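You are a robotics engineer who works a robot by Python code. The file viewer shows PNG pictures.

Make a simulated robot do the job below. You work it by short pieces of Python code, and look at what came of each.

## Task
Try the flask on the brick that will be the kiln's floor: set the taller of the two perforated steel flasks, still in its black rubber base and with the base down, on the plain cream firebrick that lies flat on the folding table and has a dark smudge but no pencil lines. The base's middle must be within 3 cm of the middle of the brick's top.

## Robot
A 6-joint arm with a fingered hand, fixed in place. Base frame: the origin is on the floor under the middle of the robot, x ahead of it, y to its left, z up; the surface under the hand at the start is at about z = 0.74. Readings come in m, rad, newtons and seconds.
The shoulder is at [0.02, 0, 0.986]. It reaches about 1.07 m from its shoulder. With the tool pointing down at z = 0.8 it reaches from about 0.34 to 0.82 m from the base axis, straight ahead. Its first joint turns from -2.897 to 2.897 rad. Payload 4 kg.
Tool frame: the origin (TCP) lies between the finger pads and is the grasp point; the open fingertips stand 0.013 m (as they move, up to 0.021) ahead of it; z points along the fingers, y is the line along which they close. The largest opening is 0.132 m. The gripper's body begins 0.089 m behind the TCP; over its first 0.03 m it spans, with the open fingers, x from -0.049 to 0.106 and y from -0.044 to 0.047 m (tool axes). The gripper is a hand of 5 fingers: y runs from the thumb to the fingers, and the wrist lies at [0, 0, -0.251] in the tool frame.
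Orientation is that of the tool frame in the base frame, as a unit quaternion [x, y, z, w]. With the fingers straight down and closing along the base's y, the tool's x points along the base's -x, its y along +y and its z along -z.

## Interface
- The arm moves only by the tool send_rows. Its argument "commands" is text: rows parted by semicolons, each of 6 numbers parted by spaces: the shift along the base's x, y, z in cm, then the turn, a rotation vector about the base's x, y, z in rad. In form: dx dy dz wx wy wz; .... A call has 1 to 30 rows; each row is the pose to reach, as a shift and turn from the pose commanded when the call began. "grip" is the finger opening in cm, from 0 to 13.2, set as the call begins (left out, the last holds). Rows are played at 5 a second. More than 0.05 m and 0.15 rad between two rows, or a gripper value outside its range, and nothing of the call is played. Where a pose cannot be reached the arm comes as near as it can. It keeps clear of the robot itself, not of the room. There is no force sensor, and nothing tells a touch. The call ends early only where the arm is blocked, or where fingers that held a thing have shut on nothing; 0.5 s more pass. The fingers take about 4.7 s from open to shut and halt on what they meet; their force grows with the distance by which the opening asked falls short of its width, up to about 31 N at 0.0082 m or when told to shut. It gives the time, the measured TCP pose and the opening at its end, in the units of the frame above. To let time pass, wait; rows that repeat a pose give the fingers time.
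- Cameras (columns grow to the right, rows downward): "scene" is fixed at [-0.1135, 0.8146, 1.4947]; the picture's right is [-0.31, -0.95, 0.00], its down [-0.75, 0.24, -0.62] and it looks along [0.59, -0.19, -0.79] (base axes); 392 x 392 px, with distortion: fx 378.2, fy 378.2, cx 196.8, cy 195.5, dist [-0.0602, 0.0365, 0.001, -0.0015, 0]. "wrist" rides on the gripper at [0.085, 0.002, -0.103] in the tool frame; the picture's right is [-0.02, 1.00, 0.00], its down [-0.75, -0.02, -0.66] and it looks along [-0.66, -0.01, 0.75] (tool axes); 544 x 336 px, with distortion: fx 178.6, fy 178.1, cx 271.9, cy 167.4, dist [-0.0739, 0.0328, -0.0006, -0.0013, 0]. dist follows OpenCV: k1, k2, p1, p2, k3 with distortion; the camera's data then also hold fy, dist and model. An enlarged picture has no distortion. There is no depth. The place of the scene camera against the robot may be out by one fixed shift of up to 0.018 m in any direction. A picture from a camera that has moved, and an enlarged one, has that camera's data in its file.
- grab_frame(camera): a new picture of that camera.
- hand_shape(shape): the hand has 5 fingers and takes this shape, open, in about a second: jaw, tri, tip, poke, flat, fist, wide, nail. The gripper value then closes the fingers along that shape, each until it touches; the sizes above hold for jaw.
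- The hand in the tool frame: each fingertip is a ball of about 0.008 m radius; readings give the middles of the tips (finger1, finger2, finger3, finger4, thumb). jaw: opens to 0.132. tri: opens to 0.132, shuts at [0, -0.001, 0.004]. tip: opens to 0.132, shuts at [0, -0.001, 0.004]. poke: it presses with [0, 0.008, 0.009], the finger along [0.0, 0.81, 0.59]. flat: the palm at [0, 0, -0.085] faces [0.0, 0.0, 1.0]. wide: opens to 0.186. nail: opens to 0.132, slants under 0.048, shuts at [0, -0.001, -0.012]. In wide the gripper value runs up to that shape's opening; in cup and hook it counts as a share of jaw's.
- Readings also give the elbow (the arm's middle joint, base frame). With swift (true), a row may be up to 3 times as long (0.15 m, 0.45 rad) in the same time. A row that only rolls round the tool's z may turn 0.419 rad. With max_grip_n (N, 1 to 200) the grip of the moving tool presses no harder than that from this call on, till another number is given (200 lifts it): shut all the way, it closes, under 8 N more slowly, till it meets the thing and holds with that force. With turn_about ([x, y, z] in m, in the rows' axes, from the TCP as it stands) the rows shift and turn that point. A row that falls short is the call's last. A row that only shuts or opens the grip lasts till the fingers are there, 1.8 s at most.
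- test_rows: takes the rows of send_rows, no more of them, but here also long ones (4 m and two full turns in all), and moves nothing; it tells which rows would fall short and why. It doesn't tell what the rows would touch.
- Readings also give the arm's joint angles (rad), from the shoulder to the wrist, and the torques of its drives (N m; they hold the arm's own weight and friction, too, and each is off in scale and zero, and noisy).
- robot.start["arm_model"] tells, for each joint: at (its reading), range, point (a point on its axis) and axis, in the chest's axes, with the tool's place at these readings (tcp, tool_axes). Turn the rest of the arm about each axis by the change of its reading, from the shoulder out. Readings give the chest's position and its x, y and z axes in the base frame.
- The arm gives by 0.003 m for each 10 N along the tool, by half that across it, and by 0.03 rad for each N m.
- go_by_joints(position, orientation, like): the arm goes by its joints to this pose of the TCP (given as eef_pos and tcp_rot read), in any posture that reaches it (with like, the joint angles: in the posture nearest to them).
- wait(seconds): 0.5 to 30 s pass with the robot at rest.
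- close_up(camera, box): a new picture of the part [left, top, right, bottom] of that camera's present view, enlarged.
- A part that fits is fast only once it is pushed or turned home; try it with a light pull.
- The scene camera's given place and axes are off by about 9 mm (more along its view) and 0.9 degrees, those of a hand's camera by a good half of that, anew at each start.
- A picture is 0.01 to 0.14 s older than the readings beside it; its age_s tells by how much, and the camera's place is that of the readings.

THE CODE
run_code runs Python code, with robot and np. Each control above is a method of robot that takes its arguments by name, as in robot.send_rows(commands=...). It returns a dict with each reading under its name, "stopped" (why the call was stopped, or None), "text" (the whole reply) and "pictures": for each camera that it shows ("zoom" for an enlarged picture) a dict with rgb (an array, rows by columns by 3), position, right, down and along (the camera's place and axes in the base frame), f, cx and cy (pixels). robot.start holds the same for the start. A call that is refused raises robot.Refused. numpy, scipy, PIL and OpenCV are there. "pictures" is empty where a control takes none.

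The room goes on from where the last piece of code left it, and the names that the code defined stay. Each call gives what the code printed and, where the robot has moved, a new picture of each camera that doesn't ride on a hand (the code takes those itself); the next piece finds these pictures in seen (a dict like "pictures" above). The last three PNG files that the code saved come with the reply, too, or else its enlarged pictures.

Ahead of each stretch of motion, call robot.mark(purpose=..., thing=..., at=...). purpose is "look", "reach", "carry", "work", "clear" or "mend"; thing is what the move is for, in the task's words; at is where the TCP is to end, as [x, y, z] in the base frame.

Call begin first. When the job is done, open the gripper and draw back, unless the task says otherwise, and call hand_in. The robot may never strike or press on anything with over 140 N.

Request:
begin()

```text
The code runs in /workdir/runs/start0.
t: 0.0
eef_pos: [0.2944, 0.5541, 0.9654]
tcp_rot: [0.0, 1.0, 0.0, 0.0]
grip_width: 0.1319
shape: jaw
fingertips: [[0.0349, 0.0744, 0.0047], [0.0118, 0.0737, 0.0055], [-0.0124, 0.0739, 0.0052], [-0.0352, 0.0738, 0.0049], [0.0, -0.0758, 0.0037]]
joint angles: [-1.11, 0.579, 0.0, 1.466, 0.0, 1.096, -0.461]
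joint torques: [-0.7, -27.55, 2.7, -10.86, 0.26, -0.29, 0.04]
elbow: [0.1476, 0.2534, 1.3462]
chest position: [0.0007, 0.0002, 0.9865]
chest axes: [[1.0, 0.0, 0.0], [0.0, 1.0, 0.0], [0.0, 0.0, 1.0]]
at 0 s; pictures: scene
```

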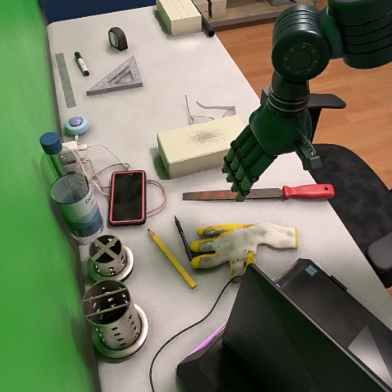

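```python
from PIL import Image
import json
print(robot.start.keys())
print(robot.start['text'])
print(robot.start['arm_model'])
def save(p,name,s=1):
    im=Image.fromarray(np.asarray(p['rgb']).astype('uint8'))
    if s!=1: im=im.resize((int(im.width*s),int(im.height*s)),Image.LANCZOS)
    im.save(name)
def info(p): print({k:v for k,v in p.items() if k!='rgb'}, p['rgb'].shape)
s0=robot.grab_frame(camera='scene')['pictures']['scene']; info(s0); save(s0,'s0.png',2.5)
w0=robot.grab_frame(camera='wrist')['pictures']['wrist']; info(w0); save(w0,'w0.png',2)
z0=robot.close_up(camera='scene',box=[50,220,190,370])['pictures']['zoom']; info(z0); save(z0,'z0.png')
```

```text
dict_keys(['stopped', 'text', 't', 'eef_pos', 'tcp_rot', 'grip_width', 'shape', 'fingertips', 'joint angles', 'joint torques', 'elbow', 'chest position', 'chest axes', 'pictures', 'arm_model'])
t: 0.0
eef_pos: [0.2944, 0.5541, 0.9654]
tcp_rot: [0.0, 1.0, 0.0, 0.0]
grip_width: 0.1319
shape: jaw
fingertips: [[0.0349, 0.0744, 0.0047], [0.0118, 0.0737, 0.0055], [-0.0124, 0.0739, 0.0052], [-0.0352, 0.0738, 0.0049], [0.0, -0.0758, 0.0037]]
joint angles: [-1.11, 0.579, 0.0, 1.466, 0.0, 1.096, -0.461]
joint torques: [-0.7, -27.55, 2.7, -10.86, 0.26, -0.29, 0.04]
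elbow: [0.1476, 0.2534, 1.3462]
chest position: [0.0007, 0.0002, 0.9865]
chest axes: [[1.0, 0.0, 0.0], [0.0, 1.0, 0.0], [0.0, 0.0, 1.0]]
{'at': [-1.11038, 0.57945, 0.0, 1.4666, -0.00017, 1.09554, -0.46042], 'range': [[-2.86234, 2.86234], [-1.46608, 2.05949], [0.0, 0.0], [0.03491, 2.56563], [-1.46608, 1.46608], [-2.00713, 2.00713], [-3.00197, 3.00197]], 'point': [[0.02, 0.0, -0.1761], [0.02, 0.0, 0.0], [0.0532, 0.0669, 0.1141], [0.1456, 0.2533, 0.3584], [0.2618, 0.4875, 0.2692], [0.295, 0.5545, 0.2308], [0.295, 0.5545, 0.1608]], 'axis': [[0.0, 0.0, -1.0], [-0.8959, 0.4443, 0.0], [0.0, 0.0, 0.0], [-0.8959, 0.4443, 0.0], [-0.2033, -0.4099, -0.8892], [-0.8959, 0.4442, 0.0], [0.0, 0.0001, -1.0]], 'slides': [False, False, False, False, False, False, False], 'tcp': [0.295, 0.5545, -0.0206], 'tool_axes': [[-1.0, 0.0, 0.0], [0.0, 1.0, 0.0001], [0.0, 0.0001, -1.0]]}
{'position': array([-0.1135,  0.8146,  1.4947]), 'right': array([-0.3101, -0.9507,  0.    ]), 'down': array([-0.7485,  0.2441, -0.6166]), 'along': array([ 0.5862, -0.1912, -0.7873]), 'f': 378.2, 'cx': 196.8, 'cy': 195.5, 'fy': 378.2, 'dist': array([-0.0602,  0.0365,  0.001 , -0.0015,  0.    ]), 'model': 'radial', 'age_s': 0.098} (392, 392, 3)
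{'position': array([0.21  , 0.5571, 1.0681]), 'right': array([0.0192, 0.9998, 0.0017]), 'down': array([ 0.753 , -0.0156,  0.6578]), 'along': array([ 0.6577, -0.0113, -0.7532]), 'f': 178.6, 'cx': 271.9, 'cy': 167.4, 'fy': 178.1, 'dist': array([-0.0739,  0.0328, -0.0006, -0.0013,  0.    ]), 'model': 'radial', 'age_s': 0.033} (336, 544, 3)
{'position': array([-0.1135,  0.8146,  1.4947]), 'right': array([-0.3101, -0.9507,  0.    ]), 'down': array([-0.7485,  0.2441, -0.6166]), 'along': array([ 0.5862, -0.1912, -0.7873]), 'f': 972.2, 'cx': 395.8, 'cy': -63.2, 'age_s': 0.098} (392, 392, 3)
at 0 s; pictures: s0.png, w0.png, z0.png
```

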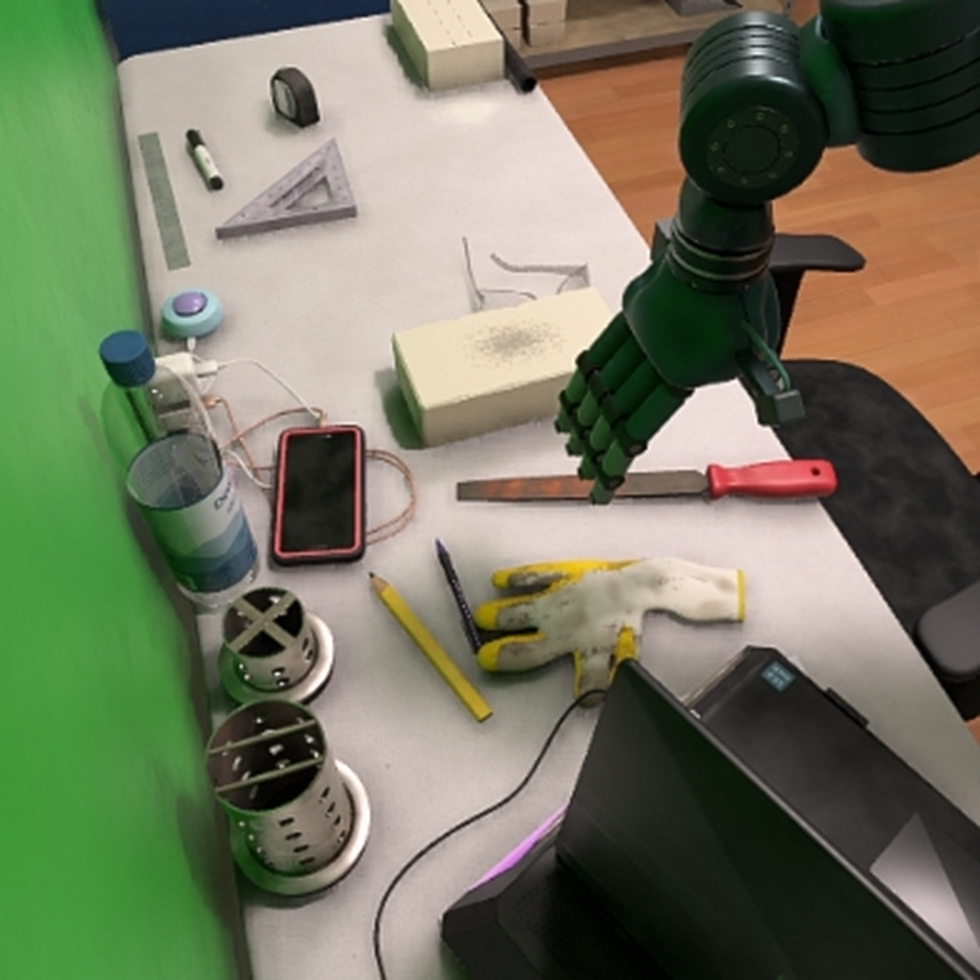

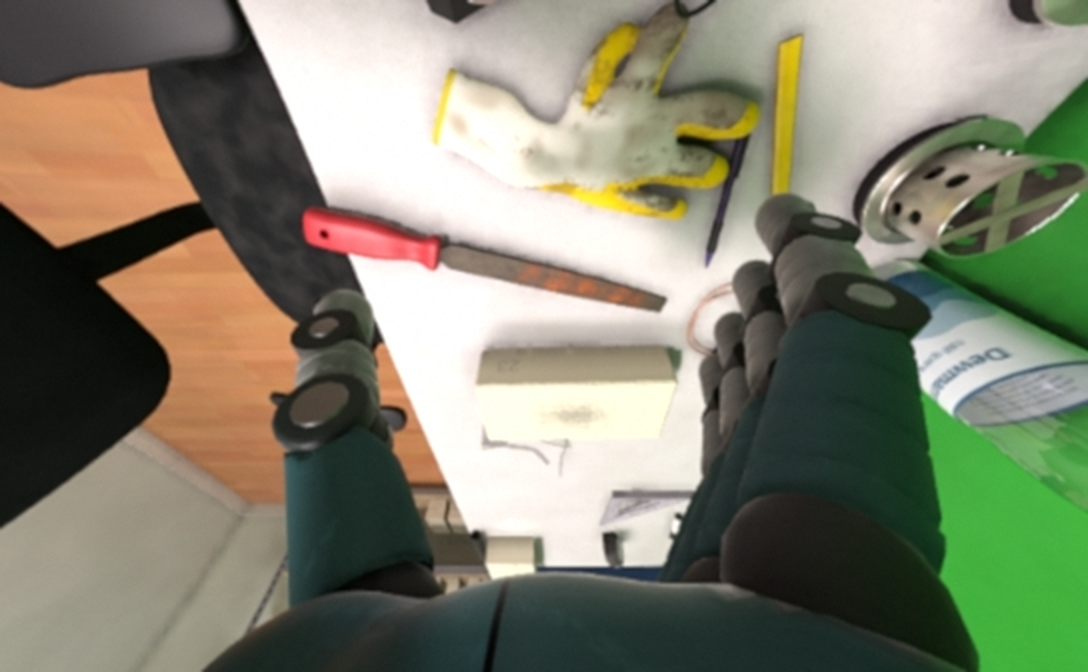

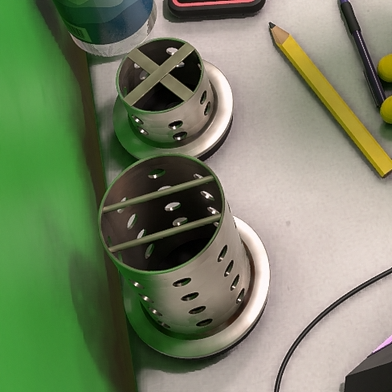

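```python
z1=robot.close_up(camera='scene',box=[70,270,165,365])['pictures']['zoom']; info(z1); save(z1,'z1.png',2.5)
z2=robot.close_up(camera='scene',box=[75,220,145,290])['pictures']['zoom']; info(z2); save(z2,'z2.png',2.5)
z3=robot.close_up(camera='scene',box=[145,85,265,205])['pictures']['zoom']; info(z3); save(z3,'z3.png',2.5)
```

```text
{'position': array([-0.1135,  0.8146,  1.4947]), 'right': array([-0.3101, -0.9507,  0.    ]), 'down': array([-0.7485,  0.2441, -0.6166]), 'along': array([ 0.5862, -0.1912, -0.7873]), 'f': 1526.3, 'cx': 519.1, 'cy': -301.1, 'age_s': 0.098} (392, 392, 3)
{'position': array([-0.1135,  0.8146,  1.4947]), 'right': array([-0.3101, -0.9507,  0.    ]), 'down': array([-0.7485,  0.2441, -0.6166]), 'along': array([ 0.5862, -0.1912, -0.7873]), 'f': 2092.2, 'cx': 678.4, 'cy': -135.1, 'age_s': 0.098} (392, 392, 3)
{'position': array([-0.1135,  0.8146,  1.4947]), 'right': array([-0.3101, -0.9507,  0.    ]), 'down': array([-0.7485,  0.2441, -0.6166]), 'along': array([ 0.5862, -0.1912, -0.7873]), 'f': 1226.1, 'cx': 168.8, 'cy': 361.0, 'age_s': 0.098} (392, 392, 3)
at 0 s; pictures: z1.png, z2.png, z3.png
```

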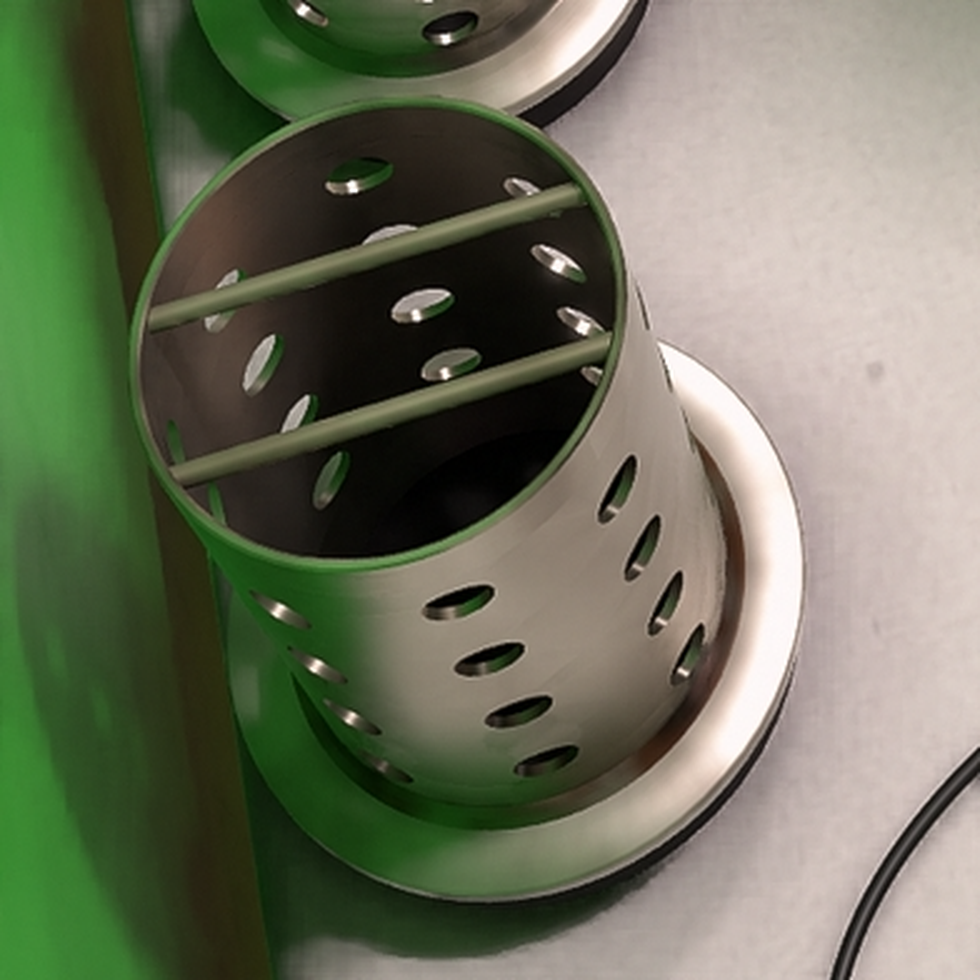

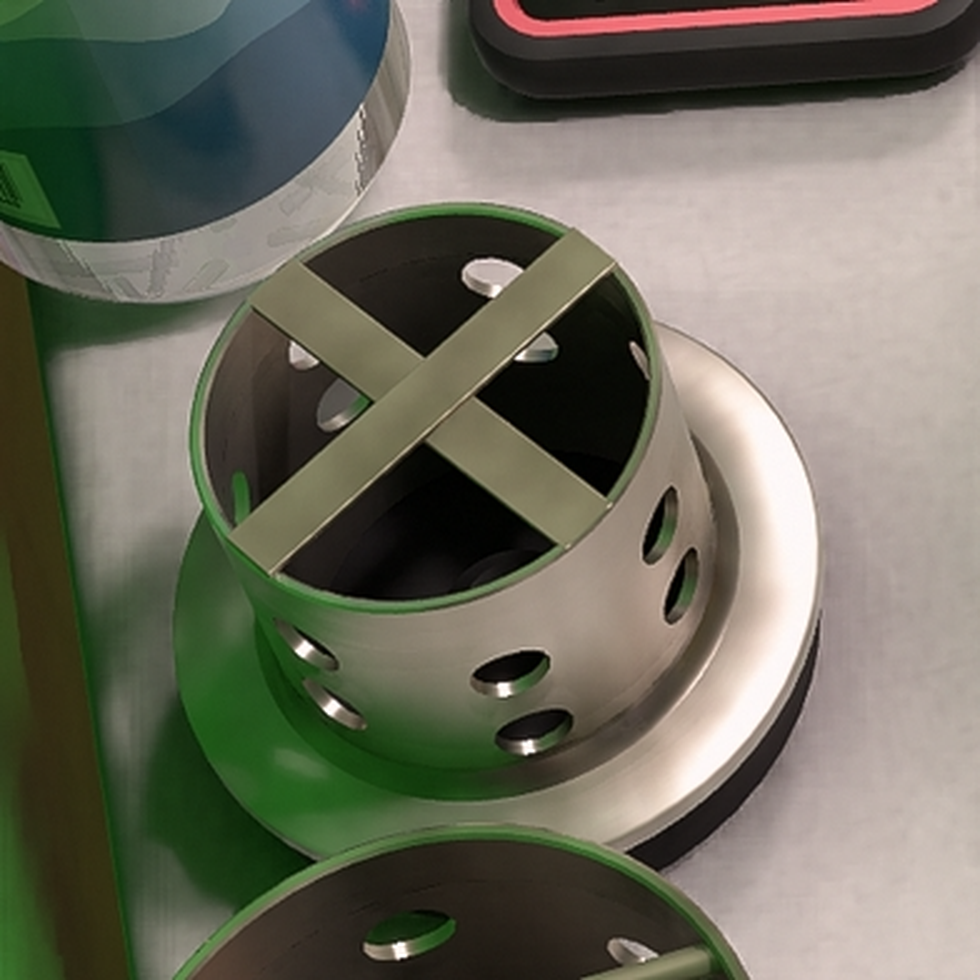

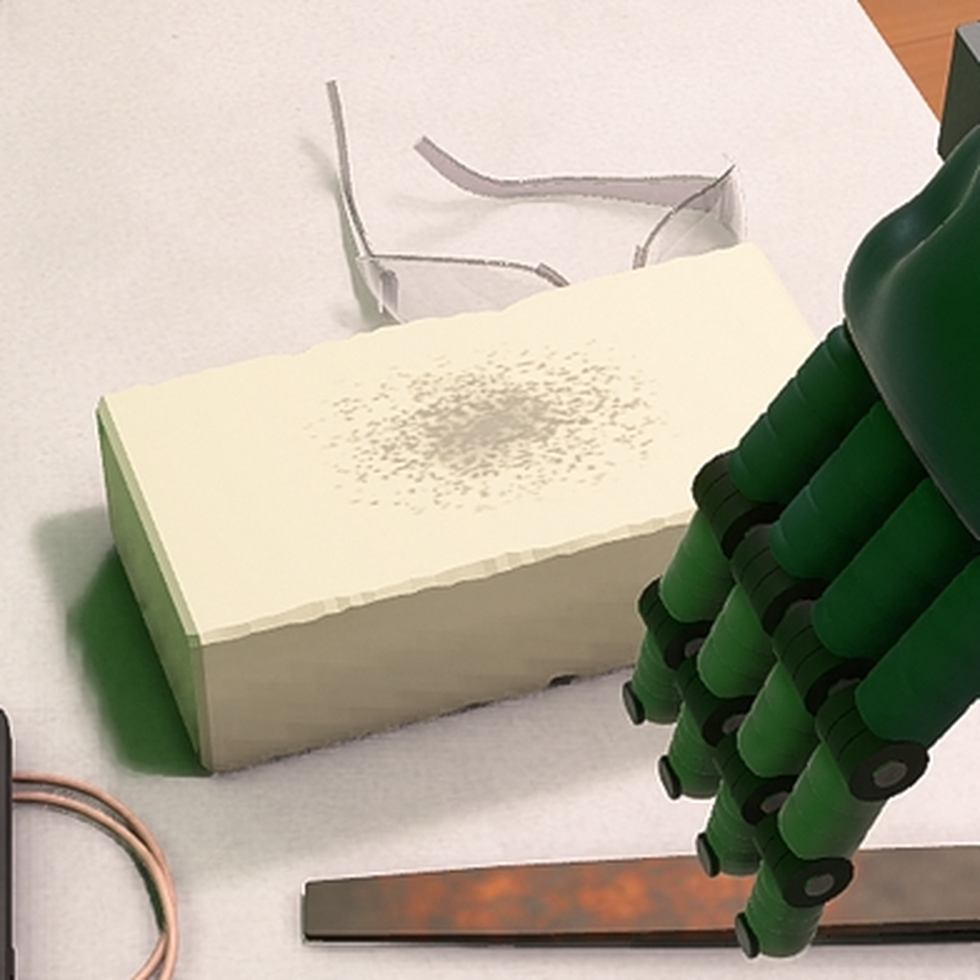

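```python
import cv2
from scipy.optimize import least_squares
from scipy.spatial.transform import Rotation as R
def ray(p,u,v,s=1):
    u=(u+0.5)/s-0.5; v=(v+0.5)/s-0.5
    fy=p.get('fy',p['f'])
    if 'dist' in p:
        K=np.array([[p['f'],0,p['cx']],[0,fy,p['cy']],[0,0,1]])
        x,y=cv2.undistortPointsIter(np.array([[[u,v]]],float),K,np.array(p['dist']),None,None,(3,100,1e-9))[0,0]
    else: x=(u-p['cx'])/p['f']; y=(v-p['cy'])/fy
    d=p['along']+x*p['right']+y*p['down']
    return np.array(p['position']),d/np.linalg.norm(d)
def onz(p,u,v,z,s=1):
    o,d=ray(p,u,v,s); return o+d*(z-o[2])/d[2]
def proj(p,P,s=1):
    P=np.atleast_2d(P)-p['position']
    x=P@p['right']/(P@p['along']); y=P@p['down']/(P@p['along'])
    if 'dist' in p:
        k1,k2,p1,p2,k3=p['dist']; r2=x*x+y*y; k=1+k1*r2+k2*r2**2+k3*r2**3
        x,y=x*k+2*p1*x*y+p2*(r2+2*x*x), y*k+p1*(r2+2*y*y)+2*p2*x*y
    return (np.c_[x*p['f']+p['cx'],y*p.get('fy',p['f'])+p['cy']]+0.5)*s-0.5
def tri(rays):
    A=np.zeros((3,3));b=np.zeros(3)
    for o,d in rays:
        M=np.eye(3)-np.outer(d,d);A+=M;b+=M@o
    P=np.linalg.solve(A,b)
    return P,[np.linalg.norm(np.cross(P-o,d)) for o,d in rays]
def circ(P):
    P=np.array(P)[:,:2];A=np.c_[2*P,np.ones(len(P))];s=np.linalg.lstsq(A,(P**2).sum(1),rcond=None)[0]
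    r=np.sqrt(s[2]+s[0]**2+s[1]**2);return s[:2],r,np.std(np.linalg.norm(P-s[:2],axis=1))
np.set_printoptions(precision=4,suppress=True)
rim=[(131,370),(160,245),(250,152),(410,96),(520,120),(590,185),(628,290),(600,415),(510,515),(350,572),(240,547),(165,475)]
fl=[(665,341),(740,402),(790,495),(804,580),(785,690),(720,790),(620,868),(490,900),(370,875),(280,805),(240,730)]
for z in [0.84,0.86,0.87,0.88,0.89,0.9,0.92]:
    print('rim',z,circ([onz(z1,u,v,z,2.5) for u,v in rim]))
for z in [0.74,0.75,0.76,0.77]:
    print('fl',z,circ([onz(z1,u,v,z,2.5) for u,v in fl]))
rim2=[(190,440),(225,330),(320,238),(460,202),(570,228),(640,300),(662,390),(620,505),(520,585),(390,614),(280,585),(210,520)]
fl2=[(660,323),(750,385),(805,470),(822,570),(790,700),(700,810),(300,848),(215,760),(173,630),(195,525)]
for z in [0.8,0.82,0.84,0.86]:
    print('rim2',z,circ([onz(z2,u,v,z,2.5) for u,v in rim2]))
for z in [0.75,0.76,0.77]:
    print('fl2',z,circ([onz(z2,u,v,z,2.5) for u,v in fl2]))
print('brick')
for a,b in [((102,398),(659,436)),((200,640),(675,380)),((752,243),(484,441))]:
    print(tri([ray(z3,*a,2.5),ray(w0,*b,2)]))
print('brick foot',tri([ray(z3,212,772,2.5),ray(w0,667,347,2)]))
print('smudge',tri([ray(z3,490,425,2.5),ray(w0,574,413,2)]))
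print('file tip',tri([ray(z3,305,882,2.5),ray(w0,661,310,2)]))
print('file hole',tri([ray(s0,816,471,2.5),ray(w0,325,235,2)]))
print('pencil end',tri([ray(s0,484,716,2.5),ray(w0,791,39,2)]))
print('pen tip',tri([ray(s0,437,539,2.5),ray(w0,707,266,2)]))
print('small X',tri([ray(z2,425,400,2.5),ray(w0,1003,207,2)]))
print('table edge by wall',[onz(s0,u,v,0.74,2.5) for u,v in [(248,975),(235,880),(200,640),(145,280),(120,70)]])
print('table front',[onz(s0,u,v,0.74,2.5) for u,v in [(540,90),(650,255),(820,505),(965,720)]])
z4=robot.close_up(camera='scene',box=[140,0,230,90])['pictures']['zoom']; save(z4,'z4.png',2)
z5=robot.close_up(camera='wrist',box=[400,0,544,144])['pictures']['zoom']; info(z5);save(z5,'z5.png',2)
z6=robot.close_up(camera='scene',box=[0,192,200,392])['pictures']['zoom']; save(z6,'z6.png',2.5)
```

```text
rim 0.84 (array([0.1928, 0.887 ]), np.float64(0.04393732488260031), np.float64(0.0003725164941537665))
rim 0.86 (array([0.1835, 0.8848]), np.float64(0.04259511242247098), np.float64(0.0003611367326094538))
rim 0.87 (array([0.1788, 0.8837]), np.float64(0.04192400619239698), np.float64(0.0003554468518372822))
rim 0.88 (array([0.1741, 0.8826]), np.float64(0.04125289996232577), np.float64(0.0003497569710651077))
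rim 0.89 (array([0.1694, 0.8815]), np.float64(0.040581793732260216), np.float64(0.0003440670902929659))
rim 0.9 (array([0.1647, 0.8804]), np.float64(0.03991068750219366), np.float64(0.0003383772095207863))
rim 0.92 (array([0.1554, 0.8782]), np.float64(0.03856847504205589), np.float64(0.0003269974479764738))
fl 0.74 (array([0.1755, 0.8818]), np.float64(0.05649210491802386), np.float64(0.00043012515885607945))
fl 0.75 (array([0.1717, 0.881 ]), np.float64(0.05574356768577685), np.float64(0.00042442587226727103))
fl 0.76 (array([0.1679, 0.8801]), np.float64(0.0549950304535208), np.float64(0.0004187265856784936))
fl 0.77 (array([0.164 , 0.8792]), np.float64(0.0542464932212717), np.float64(0.00041302729908970716))
rim2 0.8 (array([0.3278, 0.8734]), np.float64(0.035632278810280194), np.float64(0.00028884663380472506))
rim2 0.82 (array([0.3151, 0.8717]), np.float64(0.03460644668676685), np.float64(0.0002805309109371678))
rim2 0.84 (array([0.3024, 0.87  ]), np.float64(0.033580614563241754), np.float64(0.00027221518806961833))
rim2 0.86 (array([0.2897, 0.8683]), np.float64(0.03255478243973106), np.float64(0.0002638994652020451))
fl2 0.75 (array([0.3225, 0.872 ]), np.float64(0.05134089201975395), np.float64(0.0007297588453010796))
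fl2 0.76 (array([0.3167, 0.8712]), np.float64(0.050651474911925926), np.float64(0.0007199594785050668))
fl2 0.77 (array([0.3108, 0.8704]), np.float64(0.04996205780410967), np.float64(0.0007101601117089852))
brick
(array([0.5993, 0.6899, 0.8267]), [np.float64(0.007436849170205029), np.float64(0.0074368491702049904)])
(array([0.4912, 0.6864, 0.8274]), [np.float64(0.005158421562605235), np.float64(0.0051584215626052895)])
(array([0.6162, 0.4659, 0.8182]), [np.float64(0.008431281719736464), np.float64(0.008431281719736458)])
brick foot (array([0.4811, 0.6878, 0.7839]), [np.float64(0.0021976033564005395), np.float64(0.0021976033564005035)])
smudge (array([0.5422, 0.5808, 0.8326]), [np.float64(0.008752429311274016), np.float64(0.00875242931127423)])
file tip (array([0.4325, 0.6724, 0.7812]), [np.float64(0.002917691668623108), np.float64(0.0029176916686234292)])
file hole (array([0.359 , 0.3248, 0.7466]), [np.float64(0.013012166458344712), np.float64(0.013012166458344696)])
pencil end (array([0.2104, 0.7202, 0.7647]), [np.float64(0.004747651079762801), np.float64(0.004747651079762903)])
pen tip (array([0.381 , 0.7075, 0.7772]), [np.float64(0.00033711273886412736), np.float64(0.00033711273886406263)])
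small X (array([0.3074, 0.8708, 0.8316]), [np.float64(0.0008154244294684043), np.float64(0.0008154244294684391)])
table edge by wall [array([0.0756, 0.9406, 0.74  ]), array([0.146 , 0.9392, 0.74  ]), array([0.3661, 0.937 , 0.74  ]), array([0.8964, 0.9388, 0.74  ]), array([1.4415, 0.9321, 0.74  ])]
table front [array([1.1694, 0.3192, 0.74  ]), array([0.7458, 0.3244, 0.74  ]), array([0.3272, 0.3234, 0.74  ]), array([0.0818, 0.3216, 0.74  ])]
{'position': array([0.21  , 0.5571, 1.0681]), 'right': array([0.0192, 0.9998, 0.0017]), 'down': array([ 0.753 , -0.0156,  0.6578]), 'along': array([ 0.6577, -0.0113, -0.7532]), 'f': 393.6, 'cx': -99.8, 'cy': 383.8, 'age_s': 0.033} (333, 544, 3)
at 0 s; pictures: z4.png, z5.png, z6.png
```

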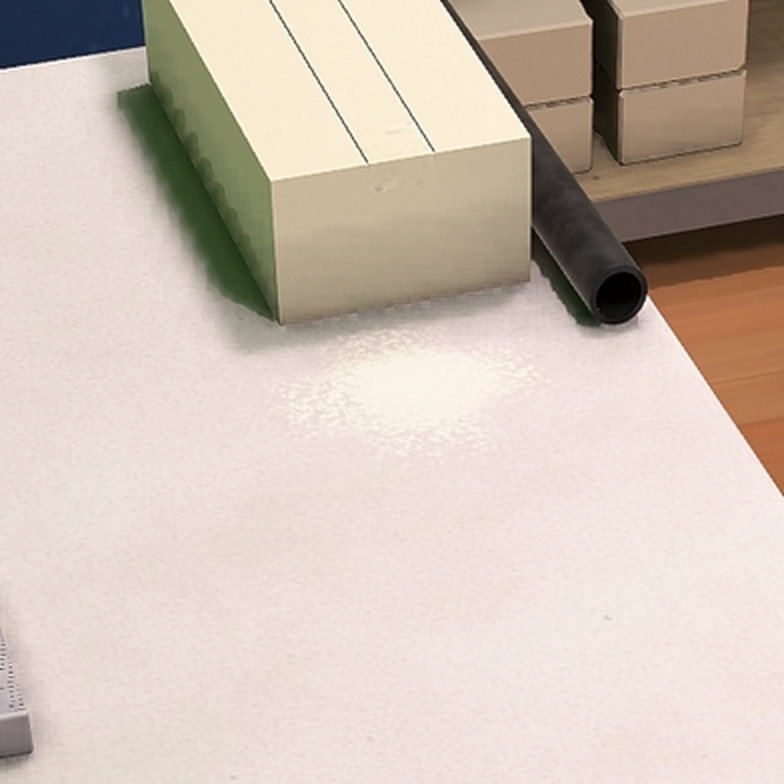

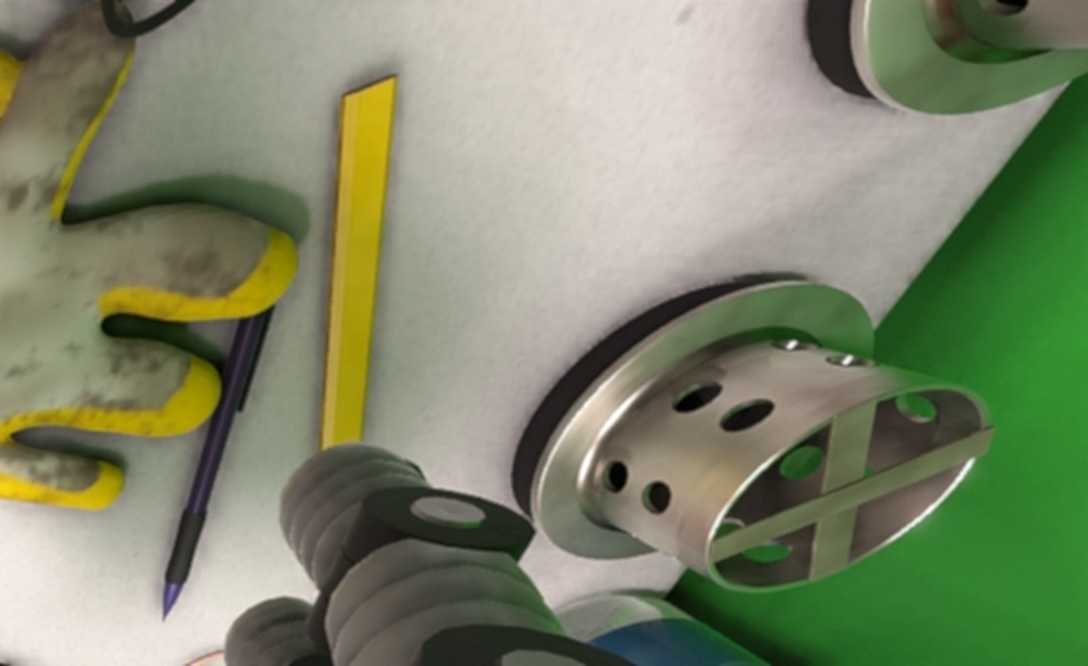

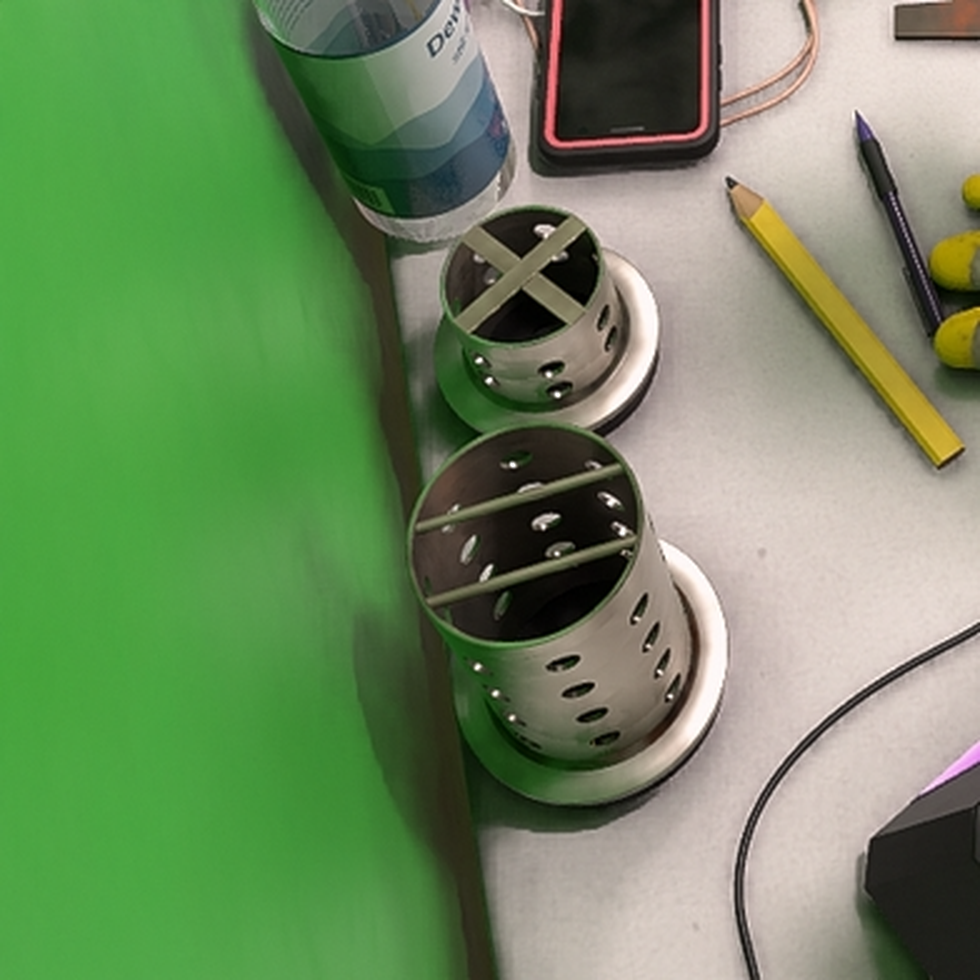

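```python
z7=robot.close_up(camera='scene',box=[165,225,332,392])['pictures']['zoom']
im=(255*(z7['rgb']/255.)**0.6).astype('uint8'); Image.fromarray(im).resize((980,980),Image.LANCZOS).save('z7.png')
z8=robot.close_up(camera='wrist',box=[200,130,380,250])['pictures']['zoom']; save(z8,'z8.png',2); info(z8)
z9=robot.close_up(camera='scene',box=[140,130,340,330])['pictures']['zoom']; save(z9,'z9.png',2.5)
print('wall foot',[onz(z6,u,v,0,2.5) for u,v in [(465,960),(380,400),(355,260)]])
```

```text
{'position': array([0.21  , 0.5571, 1.0681]), 'right': array([0.0192, 0.9998, 0.0017]), 'down': array([ 0.753 , -0.0156,  0.6578]), 'along': array([ 0.6577, -0.0113, -0.7532]), 'f': 477.5, 'cx': 220.1, 'cy': 102.8, 'age_s': 0.033} (333, 544, 3)
wall foot [array([0.2693, 1.0796, 0.    ]), array([0.7481, 1.0844, 0.    ]), array([0.9016, 1.0893, 0.    ])]
at 0 s; pictures: z7.png, z8.png, z9.png
```

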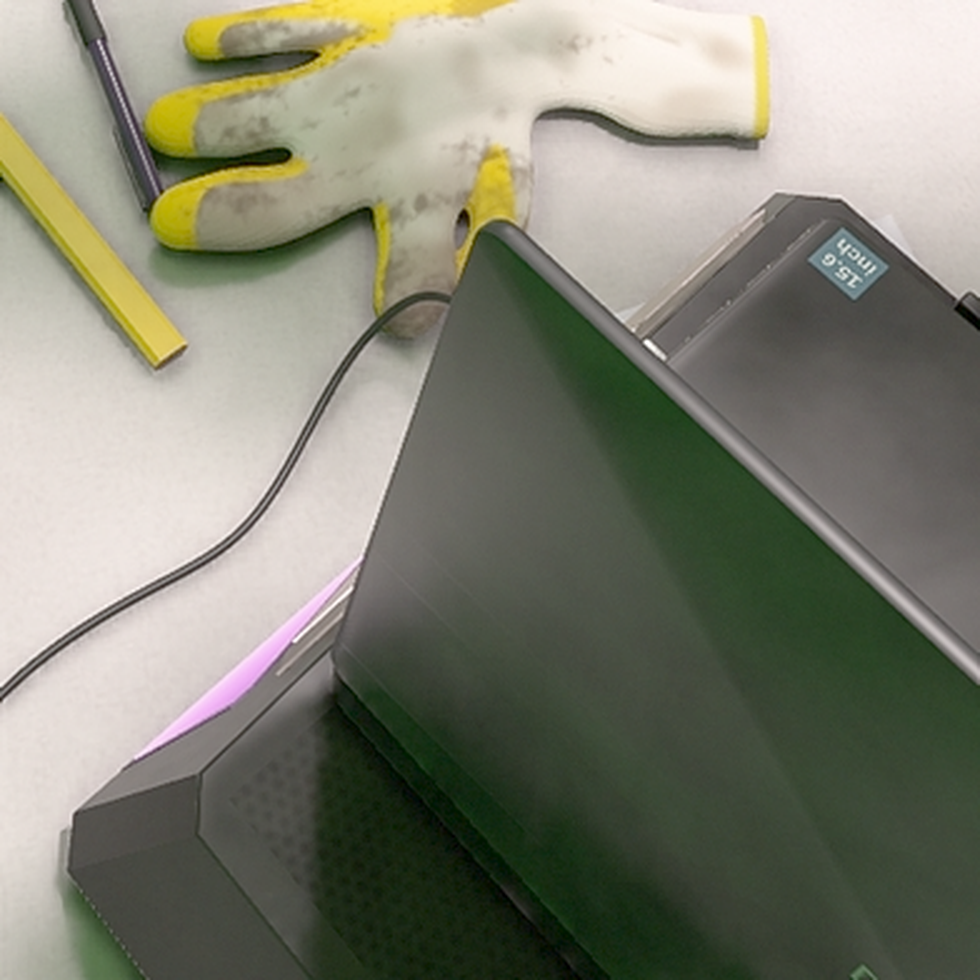

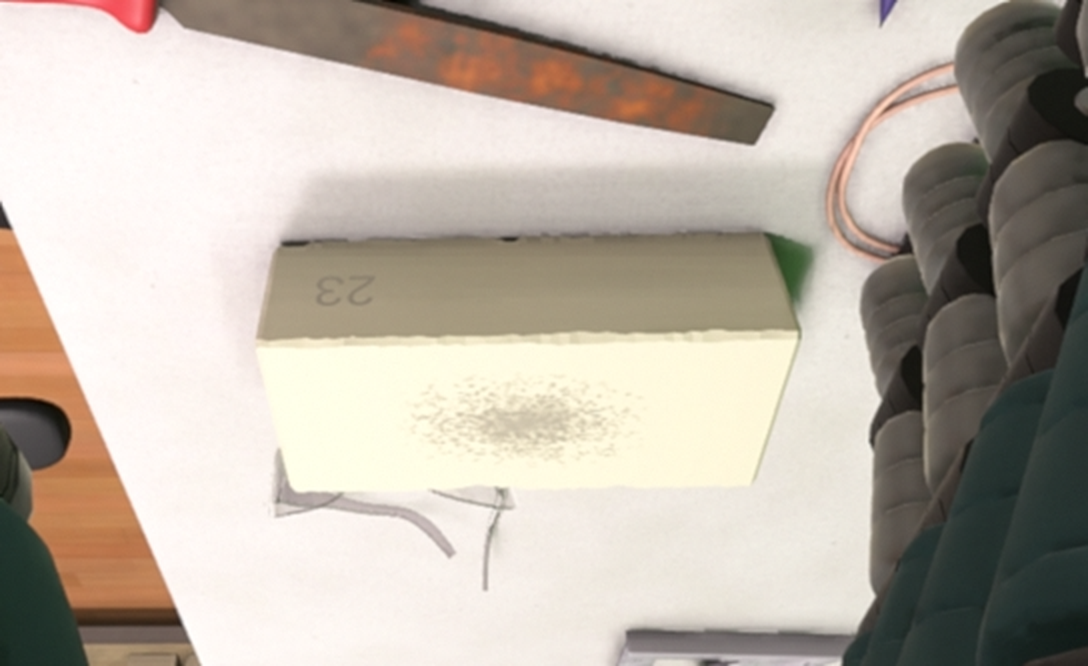

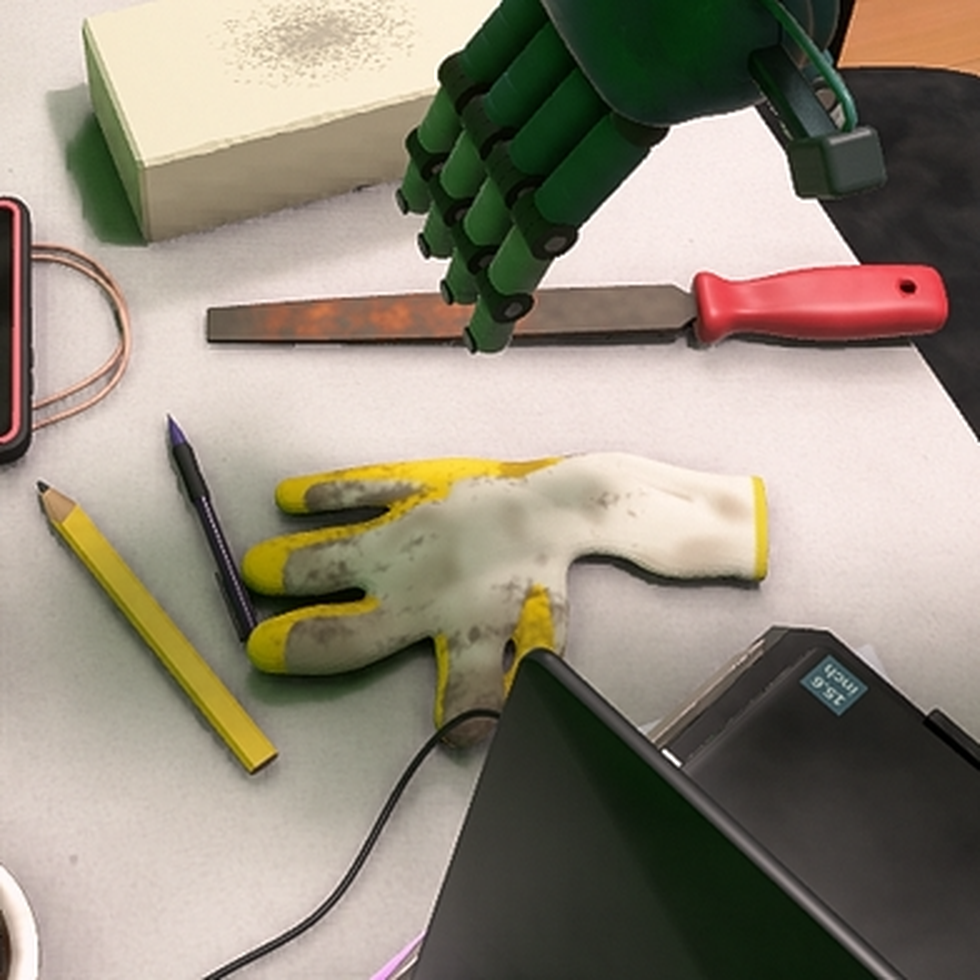

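```python
Rt0=R.from_quat(robot.start['tcp_rot']); P0=np.array(robot.start['eef_pos'])
for p in (w0,z5,z8): p['Rt']=Rt0
def corr(p,c):
    q=dict(p)
    if 'Rt' in p:
        dp=p['Rt'].apply(c[6:9]); dr=R.from_rotvec(p['Rt'].apply(c[9:12]))
    else: dp=c[0:3]; dr=R.from_rotvec(c[3:6])
    q['position']=p['position']+dp
    for k in('right','down','along'): q[k]=dr.apply(np.array(p[k]))
    return q
obs={
'bFL':([(z3,102,398,2.5),(z8,755,485,2)],None),
'bNL':([(z3,200,640,2.5),(z8,798,333,2)],None),
'bFR':([(z3,752,243,2.5),(z8,293,491,2)],None),
'foot':([(z3,212,772,2.5),(z8,766,233,2)],0.001),
'chip':([(z3,562,681,2.5),(z8,510,239,2)],0.002),
'smudge':([(z3,490,425,2.5),(z8,525,422,2)],None),
'ft1':([(z3,305,882,2.5),(z8,755,144,2)],0.005),
'ft2':([(z3,303,938,2.5),(z8,774,106,2)],0.005),
'g1':([(z3,332,82,2.5),(z8,485,589,2)],None),
'g2':([(z3,420,142,2.5),(z8,452,554,2)],None),
'hole':([(z9,907,288,2.5),(w0,325,235,2)],None),
'pen':([(z9,168,414,2.5),(z5,163,619,2)],0.005),
'pc1':([(z7,157,366,2.5),(z5,397,76,2)],0.005),
'pc2':([(z7,186,345,2.5),(z5,345,95,2)],0.005),
'dot':([(z1,876,371,2.5),(z5,685,13,2)],0.0),
'X':([(z2,425,400,2.5),(z5,843,490,2)],None)}
known=[(P0+Rt0.apply([0.035,0.074,0.005]),z3,778,932,2.5,8),(P0+Rt0.apply([-0.035,0.074,0.005]),z3,658,698,2.5,8),(P0+Rt0.apply([0.092,0.002,-0.111]),z9,838,162,2.5,12)]
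def BA():
    names=list(obs)
    X0=np.array([tri([ray(*o) for o in obs[n][0]])[0] for n in names])
    def res(x):
        c=x[:12];zt=x[12];X=x[13:].reshape(-1,3)
        r=list(c/np.array([.009]*3+[.012]*3+[.004]*3+[.007]*3))+[(zt-0.74)/0.004]
        for n,P in zip(names,X):
            for p,u,v,s in obs[n][0]: r+=list((proj(corr(p,c),P,s)[0]-[u,v])/2.5)
            if obs[n][1] is not None: r.append((P[2]-zt-obs[n][1])/0.002)
        for P,p,u,v,s,sg in known: r+=list((proj(corr(p,c),P,s)[0]-[u,v])/sg)
        return np.array(r)
    sol=least_squares(res,np.r_[np.zeros(12),0.74,X0.ravel()],loss='soft_l1')
    print('cost',sol.cost,'c',sol.x[:13],'maxres',np.abs(sol.fun).max())
    return sol.x[:12],sol.x[12],dict(zip(names,sol.x[13:].reshape(-1,3)))
C,zt,X=BA()
for n in X: print(n,X[n])
for z in [0.87,0.88,0.89,0.9]: print('rim',z,circ([onz(corr(z1,C),u,v,z,2.5) for u,v in rim]))
for z in [0.755,0.76,0.765]: print('fl',z,circ([onz(corr(z1,C),u,v,z,2.5) for u,v in fl]))
c7=corr(z7,C)
a=onz(c7,200,775,0.77,2.5);b=onz(c7,815,222,0.765,2.5);print('laptop side',a,b,'hinge',onz(c7,335,680,0.775,2.5))
for z in [0.94,0.97,1.0,1.03]: 
    q=onz(c7,490,222,z,2.5); print(z,q,np.cross((b-a)/np.linalg.norm(b-a),q-a)[2],onz(c7,978,660,z,2.5))
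cs=corr(s0,C)
print('bottle foot',onz(cs,218,570,0.745,2.5),[onz(cs,124,348,z,2.5) for z in(0.98,1.02,1.06)])
```

```text
cost 8.800988826736074 c [ 0.0114  0.0069 -0.0059  0.0086  0.0021  0.0029 -0.0027 -0.0047 -0.0022
  0.0029 -0.0061  0.0021  0.741 ] maxres 2.0541449515509953
bFL [0.6316 0.6988 0.8075]
bNL [0.5225 0.6962 0.8039]
bFR [0.6443 0.4677 0.8001]
foot [0.5212 0.697  0.7435]
chip [0.5231 0.5779 0.7433]
smudge [0.5825 0.5832 0.8048]
ft1 [0.4672 0.6816 0.7458]
ft2 [0.4488 0.6875 0.7433]
g1 [0.8114 0.568  0.77  ]
g2 [0.7692 0.547  0.7685]
hole [0.3504 0.3486 0.7713]
pen [0.4094 0.7186 0.7459]
pc1 [0.2173 0.7358 0.7464]
pc2 [0.2218 0.7226 0.7455]
dot [0.2048 0.8181 0.7418]
X [0.3208 0.8852 0.8212]
rim 0.87 (array([0.186 , 0.8962]), np.float64(0.04153104720058258), np.float64(0.00037358131977237037))
rim 0.88 (array([0.1813, 0.895 ]), np.float64(0.04085993758013866), np.float64(0.00036754453441262237))
rim 0.89 (array([0.1767, 0.8938]), np.float64(0.040188827959698324), np.float64(0.0003615077490528917))
rim 0.9 (array([0.172 , 0.8925]), np.float64(0.03951771833926178), np.float64(0.0003554709636931669))
fl 0.755 (array([0.1772, 0.894 ]), np.float64(0.05489875944843174), np.float64(0.00040766208542771746))
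fl 0.76 (array([0.1753, 0.8935]), np.float64(0.05452470891569289), np.float64(0.0004048844958835276))
fl 0.765 (array([0.1734, 0.893 ]), np.float64(0.054150658382938706), np.float64(0.00040210690633930184))
laptop side [0.0729 0.7662 0.77  ] [0.1875 0.4899 0.765 ] hinge [0.0856 0.7167 0.775 ]
0.94 [0.1458 0.6564 0.94  ] 0.025252798048413377 [-0.0022  0.5889  0.94  ]
0.97 [0.1322 0.6654 0.97  ] 0.0162012847816184 [-0.0077  0.6016  0.97  ]
1.0 [0.1187 0.6744 1.    ] 0.007149771514823475 [-0.0131  0.6144  1.    ]
1.03 [0.1051 0.6835 1.03  ] -0.0019017417519714523 [-0.0186  0.6271  1.03  ]
bottle foot [0.4385 0.9242 0.745 ] [array([0.4982, 0.9344, 0.98  ]), array([0.451 , 0.9255, 1.02  ]), array([0.4038, 0.9166, 1.06  ])]
at 0 s; pictures: none, as the robot has not moved
```

```python
from scipy.spatial.transform import Slerp
AM=robot.start['arm_model']; CH=np.array([0,0,0.986])
def fk(q):
    Rr=R.identity(); t=np.zeros(3); pts=[]
    for i in range(7):
        p=np.array(AM['point'][i]); pts.append(Rr.apply(p)+t+CH)
        r=R.from_rotvec(np.array(AM['axis'][i])*(q[i]-AM['at'][i]))
        t=t+Rr.apply(p-r.apply(p)); Rr=Rr*r
    return Rr.apply(AM['tcp'])+t+CH, Rr*R.from_matrix(np.array(AM['tool_axes']).T), np.array(pts)
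idx=[0,1,3,4,5,6]
def ik(P,Ro,q0):
    def f(x):
        q=np.zeros(7);q[idx]=x;p,r,_=fk(q);return np.r_[p-P,0.3*(r*Ro.inv()).as_rotvec()]
    rg=np.array(AM['range'])[idx]
    s=least_squares(f,np.array(q0)[idx],bounds=(rg[:,0],rg[:,1]));q=np.zeros(7);q[idx]=s.x;return q,np.linalg.norm(s.fun)
def ori(psi,a):
    psi,a=np.radians([psi,a]);h=np.array([-np.sin(psi),np.cos(psi),0]);up=np.array([0,0,1.])
    z=h*np.sin(a)-up*np.cos(a);x=-(h*np.cos(a)+up*np.sin(a));return R.from_matrix(np.c_[x,np.cross(z,x),z])
lid=np.array([np.array([0.088,0.717,0.775])*(1-s)+s*np.array([0.112,0.68,1.025])+w*np.array([-0.92,-0.39,0]) for s in np.linspace(0,1,14) for w in np.linspace(0,0.36,19)])
def cyl(c,r,z0,z1): return np.array([[c[0]+r*np.cos(t),c[1]+r*np.sin(t),z] for t in np.linspace(0,6.28,24) for z in np.linspace(z0,z1,12)])
OB={'lid':lid,'bottle':cyl((0.44,0.92),0.045,0.74,1.04),'small':cyl((0.321,0.885),0.035,0.74,0.823),'flask':cyl((0.175,0.893),0.04,0.74,0.893)}
hand=np.array([[x,0.085,z] for x in(-.045,0,.045) for z in(0.013,-.03,-.06)]+[[x,-0.086,z] for x in(-.012,.012) for z in(0.013,-.03,-.06)]+[[x,y,z] for x in(-.051,0,.051) for y in(-.047,0,.05) for z in(-.087,-.138)]+[[.106,y,z] for y in(-.02,.02) for z in(-.089,-.13)])
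def check(path,q):
    for P,Ro in path:
        q,e=ik(P,Ro,q);_,_,pts=fk(q)
        arm=np.vstack([np.linspace(pts[i],pts[j],10) for i,j in[(1,3),(3,4),(4,5),(5,6)]])
        H=P+Ro.apply(hand)
        d=lambda A,B:np.linalg.norm(A[:,None]-B[None],axis=2).min()
        print(np.round(P,3),np.round(q[idx],2),'e%.3f'%e,' '.join('%s %.3f/%.3f'%(k,d(H,o),d(arm,o)-0.06) for k,o in OB.items()))
    return q
def rows(path,Pc,Rc): return '; '.join(' '.join('%.4f'%v for v in np.r_[(P-Pc)*100,(Ro*Rc.inv()).as_rotvec()]) for P,Ro in path)
def bez(ps,t):
    ps=[np.array(p,float) for p in ps]
    while len(ps)>1: ps=[a*(1-t)+b*t for a,b in zip(ps,ps[1:])]
    return ps[0]
def ease(n,k=0.25):
    t=(np.arange(n)+0.5)/n; v=np.minimum(1,np.minimum(t,1-t)/k); return np.cumsum(v)/v.sum()
Rg=ori(27,52); G=np.array([0.175,0.893,0.848]); zg=Rg.apply([0,0,1])
PRE=G-0.115*zg; print(PRE,(Rg*Rt0.inv()).magnitude())
sl=Slerp([0,1],R.concatenate([Rt0,Rg]))
path1=[(bez([P0,P0+[0.0,0.09,0.015],PRE-0.07*zg,PRE],t),sl(min(t,1))) for t in ease(21,0.2)]
q=check(path1+[(G-s*zg,Rg) for s in(0.09,0.06,0.03,0)],robot.start['joint angles'])
print(robot.test_rows(commands=rows(path1+[(G,Rg)],P0,Rt0))['text'])
```

```text
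[0.2161 0.8123 0.9188] 2.1638751997226024
[0.294 0.556 0.966] [-1.11  0.58  1.47  0.    1.09 -0.47] e0.000 lid 0.134/0.192 bottle 0.251/0.305 small 0.247/0.379 flask 0.231/0.348
[0.294 0.562 0.967] [-1.12  0.58  1.47  0.    1.07 -0.51] e0.000 lid 0.133/0.190 bottle 0.245/0.304 small 0.242/0.378 flask 0.227/0.346
[0.294 0.572 0.968] [-1.13  0.57  1.47  0.01  1.03 -0.57] e0.000 lid 0.129/0.186 bottle 0.236/0.302 small 0.234/0.377 flask 0.220/0.343
[0.292 0.586 0.969] [-1.14  0.57  1.48  0.    0.97 -0.65] e0.000 lid 0.119/0.180 bottle 0.225/0.300 small 0.224/0.374 flask 0.211/0.338
[0.29  0.603 0.97 ] [-1.15  0.57  1.48 -0.01  0.9  -0.74] e0.000 lid 0.107/0.173 bottle 0.214/0.296 small 0.215/0.370 flask 0.200/0.332
[0.287 0.62  0.971] [-1.15  0.57  1.49 -0.03  0.83 -0.83] e0.000 lid 0.095/0.165 bottle 0.207/0.292 small 0.208/0.365 flask 0.187/0.325
[0.283 0.638 0.97 ] [-1.16  0.57  1.5  -0.06  0.76 -0.92] e0.000 lid 0.084/0.158 bottle 0.203/0.288 small 0.204/0.359 flask 0.174/0.317
[0.278 0.655 0.969] [-1.16  0.58  1.5  -0.09  0.69 -1.01] e0.000 lid 0.074/0.149 bottle 0.203/0.283 small 0.202/0.352 flask 0.160/0.308
[0.273 0.673 0.968] [-1.16  0.59  1.5  -0.13  0.62 -1.1 ] e0.000 lid 0.065/0.141 bottle 0.206/0.276 small 0.201/0.343 flask 0.146/0.299
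[0.268 0.69  0.965] [-1.16  0.61  1.5  -0.17  0.56 -1.19] e0.000 lid 0.058/0.133 bottle 0.212/0.269 small 0.202/0.334 flask 0.135/0.289
[0.262 0.707 0.962] [-1.15  0.63  1.5  -0.22  0.49 -1.28] e0.000 lid 0.053/0.125 bottle 0.211/0.262 small 0.202/0.323 flask 0.125/0.278
[0.256 0.723 0.959] [-1.15  0.65  1.49 -0.27  0.43 -1.38] e0.000 lid 0.050/0.118 bottle 0.188/0.253 small 0.179/0.311 flask 0.117/0.266
[0.249 0.739 0.955] [-1.14  0.68  1.47 -0.33  0.38 -1.48] e0.000 lid 0.049/0.112 bottle 0.167/0.244 small 0.157/0.298 flask 0.110/0.254
[0.243 0.754 0.95 ] [-1.13  0.71  1.45 -0.39  0.34 -1.58] e0.000 lid 0.049/0.107 bottle 0.148/0.234 small 0.138/0.285 flask 0.104/0.241
[0.237 0.768 0.945] [-1.11  0.75  1.42 -0.46  0.31 -1.68] e0.000 lid 0.051/0.103 bottle 0.134/0.223 small 0.120/0.270 flask 0.099/0.228
[0.231 0.781 0.939] [-1.1   0.79  1.38 -0.53  0.28 -1.78] e0.000 lid 0.054/0.101 bottle 0.123/0.212 small 0.104/0.255 flask 0.092/0.215
[0.226 0.793 0.932] [-1.09  0.84  1.33 -0.6   0.27 -1.88] e0.000 lid 0.059/0.102 bottle 0.118/0.201 small 0.091/0.239 flask 0.087/0.202
[0.221 0.802 0.927] [-1.08  0.88  1.28 -0.66  0.27 -1.96] e0.000 lid 0.064/0.104 bottle 0.116/0.191 small 0.084/0.226 flask 0.083/0.191
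[0.218 0.808 0.922] [-1.07  0.91  1.24 -0.71  0.28 -2.02] e0.000 lid 0.067/0.107 bottle 0.118/0.184 small 0.081/0.216 flask 0.080/0.183
[0.217 0.811 0.92 ] [-1.07  0.93  1.21 -0.74  0.28 -2.05] e0.000 lid 0.069/0.108 bottle 0.118/0.180 small 0.079/0.210 flask 0.079/0.179
[0.216 0.812 0.919] [-1.07  0.94  1.2  -0.75  0.28 -2.06] e0.000 lid 0.070/0.109 bottle 0.118/0.179 small 0.079/0.208 flask 0.078/0.177
[0.207 0.83  0.903] [-1.09  0.99  1.15 -0.73  0.28 -2.04] e0.000 lid 0.070/0.102 bottle 0.118/0.170 small 0.063/0.186 flask 0.063/0.152
[0.196 0.851 0.885] [-1.12  1.05  1.07 -0.71  0.29 -2.01] e0.000 lid 0.072/0.097 bottle 0.118/0.161 small 0.047/0.161 flask 0.050/0.122
[0.186 0.872 0.866] [-1.15  1.11  0.98 -0.7   0.3  -1.98] e0.000 lid 0.079/0.094 bottle 0.119/0.153 small 0.041/0.138 flask 0.047/0.093
[0.175 0.893 0.848] [-1.17  1.18  0.86 -0.69  0.32 -1.95] e0.000 lid 0.090/0.094 bottle 0.123/0.148 small 0.042/0.115 flask 0.030/0.063
every row is in reach
fingertips at the last pose, as now bent (base frame): [[0.118, 0.844, 0.817], [0.111, 0.857, 0.835], [0.104, 0.87, 0.854], [0.098, 0.883, 0.872], [0.242, 0.93, 0.846]]
at 0 s; pictures: scene
```

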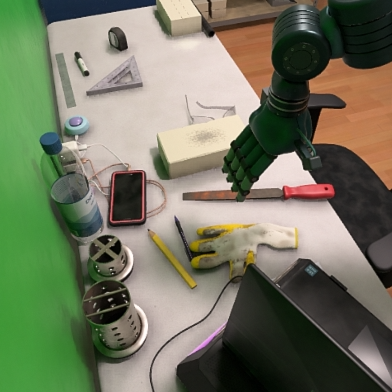

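```python
path1=[(bez([P0,P0+[0.01,0.10,0.015],PRE-0.07*zg+[0.025,0.005,0],PRE],t),sl(min(t,1))) for t in ease(21,0.2)]
check(path1[8:17:2],robot.start['joint angles'])
robot.mark(purpose='reach',thing='the taller perforated steel flask',at=[float(v) for v in G])
r=robot.send_rows(commands=rows(path1,P0,Rt0)); print(r['text'])
Pc,Rc=path1[-1]
def wpic(box=None):
    o=robot.grab_frame(camera='wrist') if box is None else robot.close_up(camera='wrist',box=box)
    p=o['pictures']['wrist' if box is None else 'zoom']; p['Rt']=R.from_quat(r['tcp_rot']); return p
w1=wpic(); save(w1,'w1.png',2); info(w1)
s1=robot.grab_frame(camera='scene')['pictures']['scene']; save(s1,'s1.png',2.5)
```

```text
[0.285 0.679 0.968] [-1.14  0.61  1.46 -0.14  0.64 -1.1 ] e0.000 lid 0.077/0.148 bottle 0.193/0.266 small 0.196/0.338 flask 0.147/0.298
[0.275 0.712 0.962] [-1.13  0.65  1.46 -0.23  0.51 -1.29] e0.000 lid 0.067/0.134 bottle 0.201/0.251 small 0.197/0.318 flask 0.125/0.277
[0.263 0.744 0.955] [-1.12  0.7   1.43 -0.34  0.41 -1.48] e0.000 lid 0.062/0.122 bottle 0.157/0.233 small 0.155/0.294 flask 0.109/0.254
[0.249 0.771 0.945] [-1.1   0.77  1.38 -0.47  0.33 -1.68] e0.000 lid 0.063/0.113 bottle 0.124/0.214 small 0.119/0.267 flask 0.094/0.229
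[0.233 0.795 0.932] [-1.08  0.85  1.31 -0.61  0.29 -1.88] e0.000 lid 0.066/0.109 bottle 0.111/0.195 small 0.090/0.237 flask 0.084/0.203
t: 4.6
eef_pos: [0.2166, 0.8134, 0.9182]
tcp_rot: [0.766, -0.469, -0.375, -0.228]
grip_width: 0.1319
shape: jaw
fingertips: [[0.0349, 0.0744, 0.0047], [0.0118, 0.0737, 0.0055], [-0.0124, 0.0739, 0.0052], [-0.0352, 0.0738, 0.0049], [0.0, -0.0758, 0.0037]]
joint angles: [-1.065, 0.944, 0.0, 1.196, -0.75, 0.286, -2.054]
joint torques: [-0.2, -34.92, 2.1, -10.71, -0.81, -1.12, 0.12]
elbow: [0.2106, 0.3437, 1.2189]
joints allow a turn about the tool's z of: [5.061, -0.873]
chest position: [0.0007, 0.0002, 0.9865]
chest axes: [[1.0, 0.0, 0.0], [0.0, 1.0, 0.0], [0.0, 0.0, 1.0]]
{'position': array([0.2768, 0.6934, 0.915 ]), 'right': array([-0.896 , -0.4438,  0.0157]), 'down': array([ 0.0395, -0.0443,  0.9982]), 'along': array([-0.4423,  0.895 ,  0.0573]), 'f': 178.6, 'cx': 271.9, 'cy': 167.4, 'fy': 178.1, 'dist': array([-0.0739,  0.0328, -0.0006, -0.0013,  0.    ]), 'model': 'radial', 'age_s': 0.04, 'Rt': Rotation.from_matrix(array([[ 0.2783, -0.8901, -0.3609],
                            [-0.5479, -0.4557,  0.7015],
                            [-0.7889,  0.0025, -0.6145]]))} (336, 544, 3)
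at 5 s; pictures: scene, w1.png, s1.png
```

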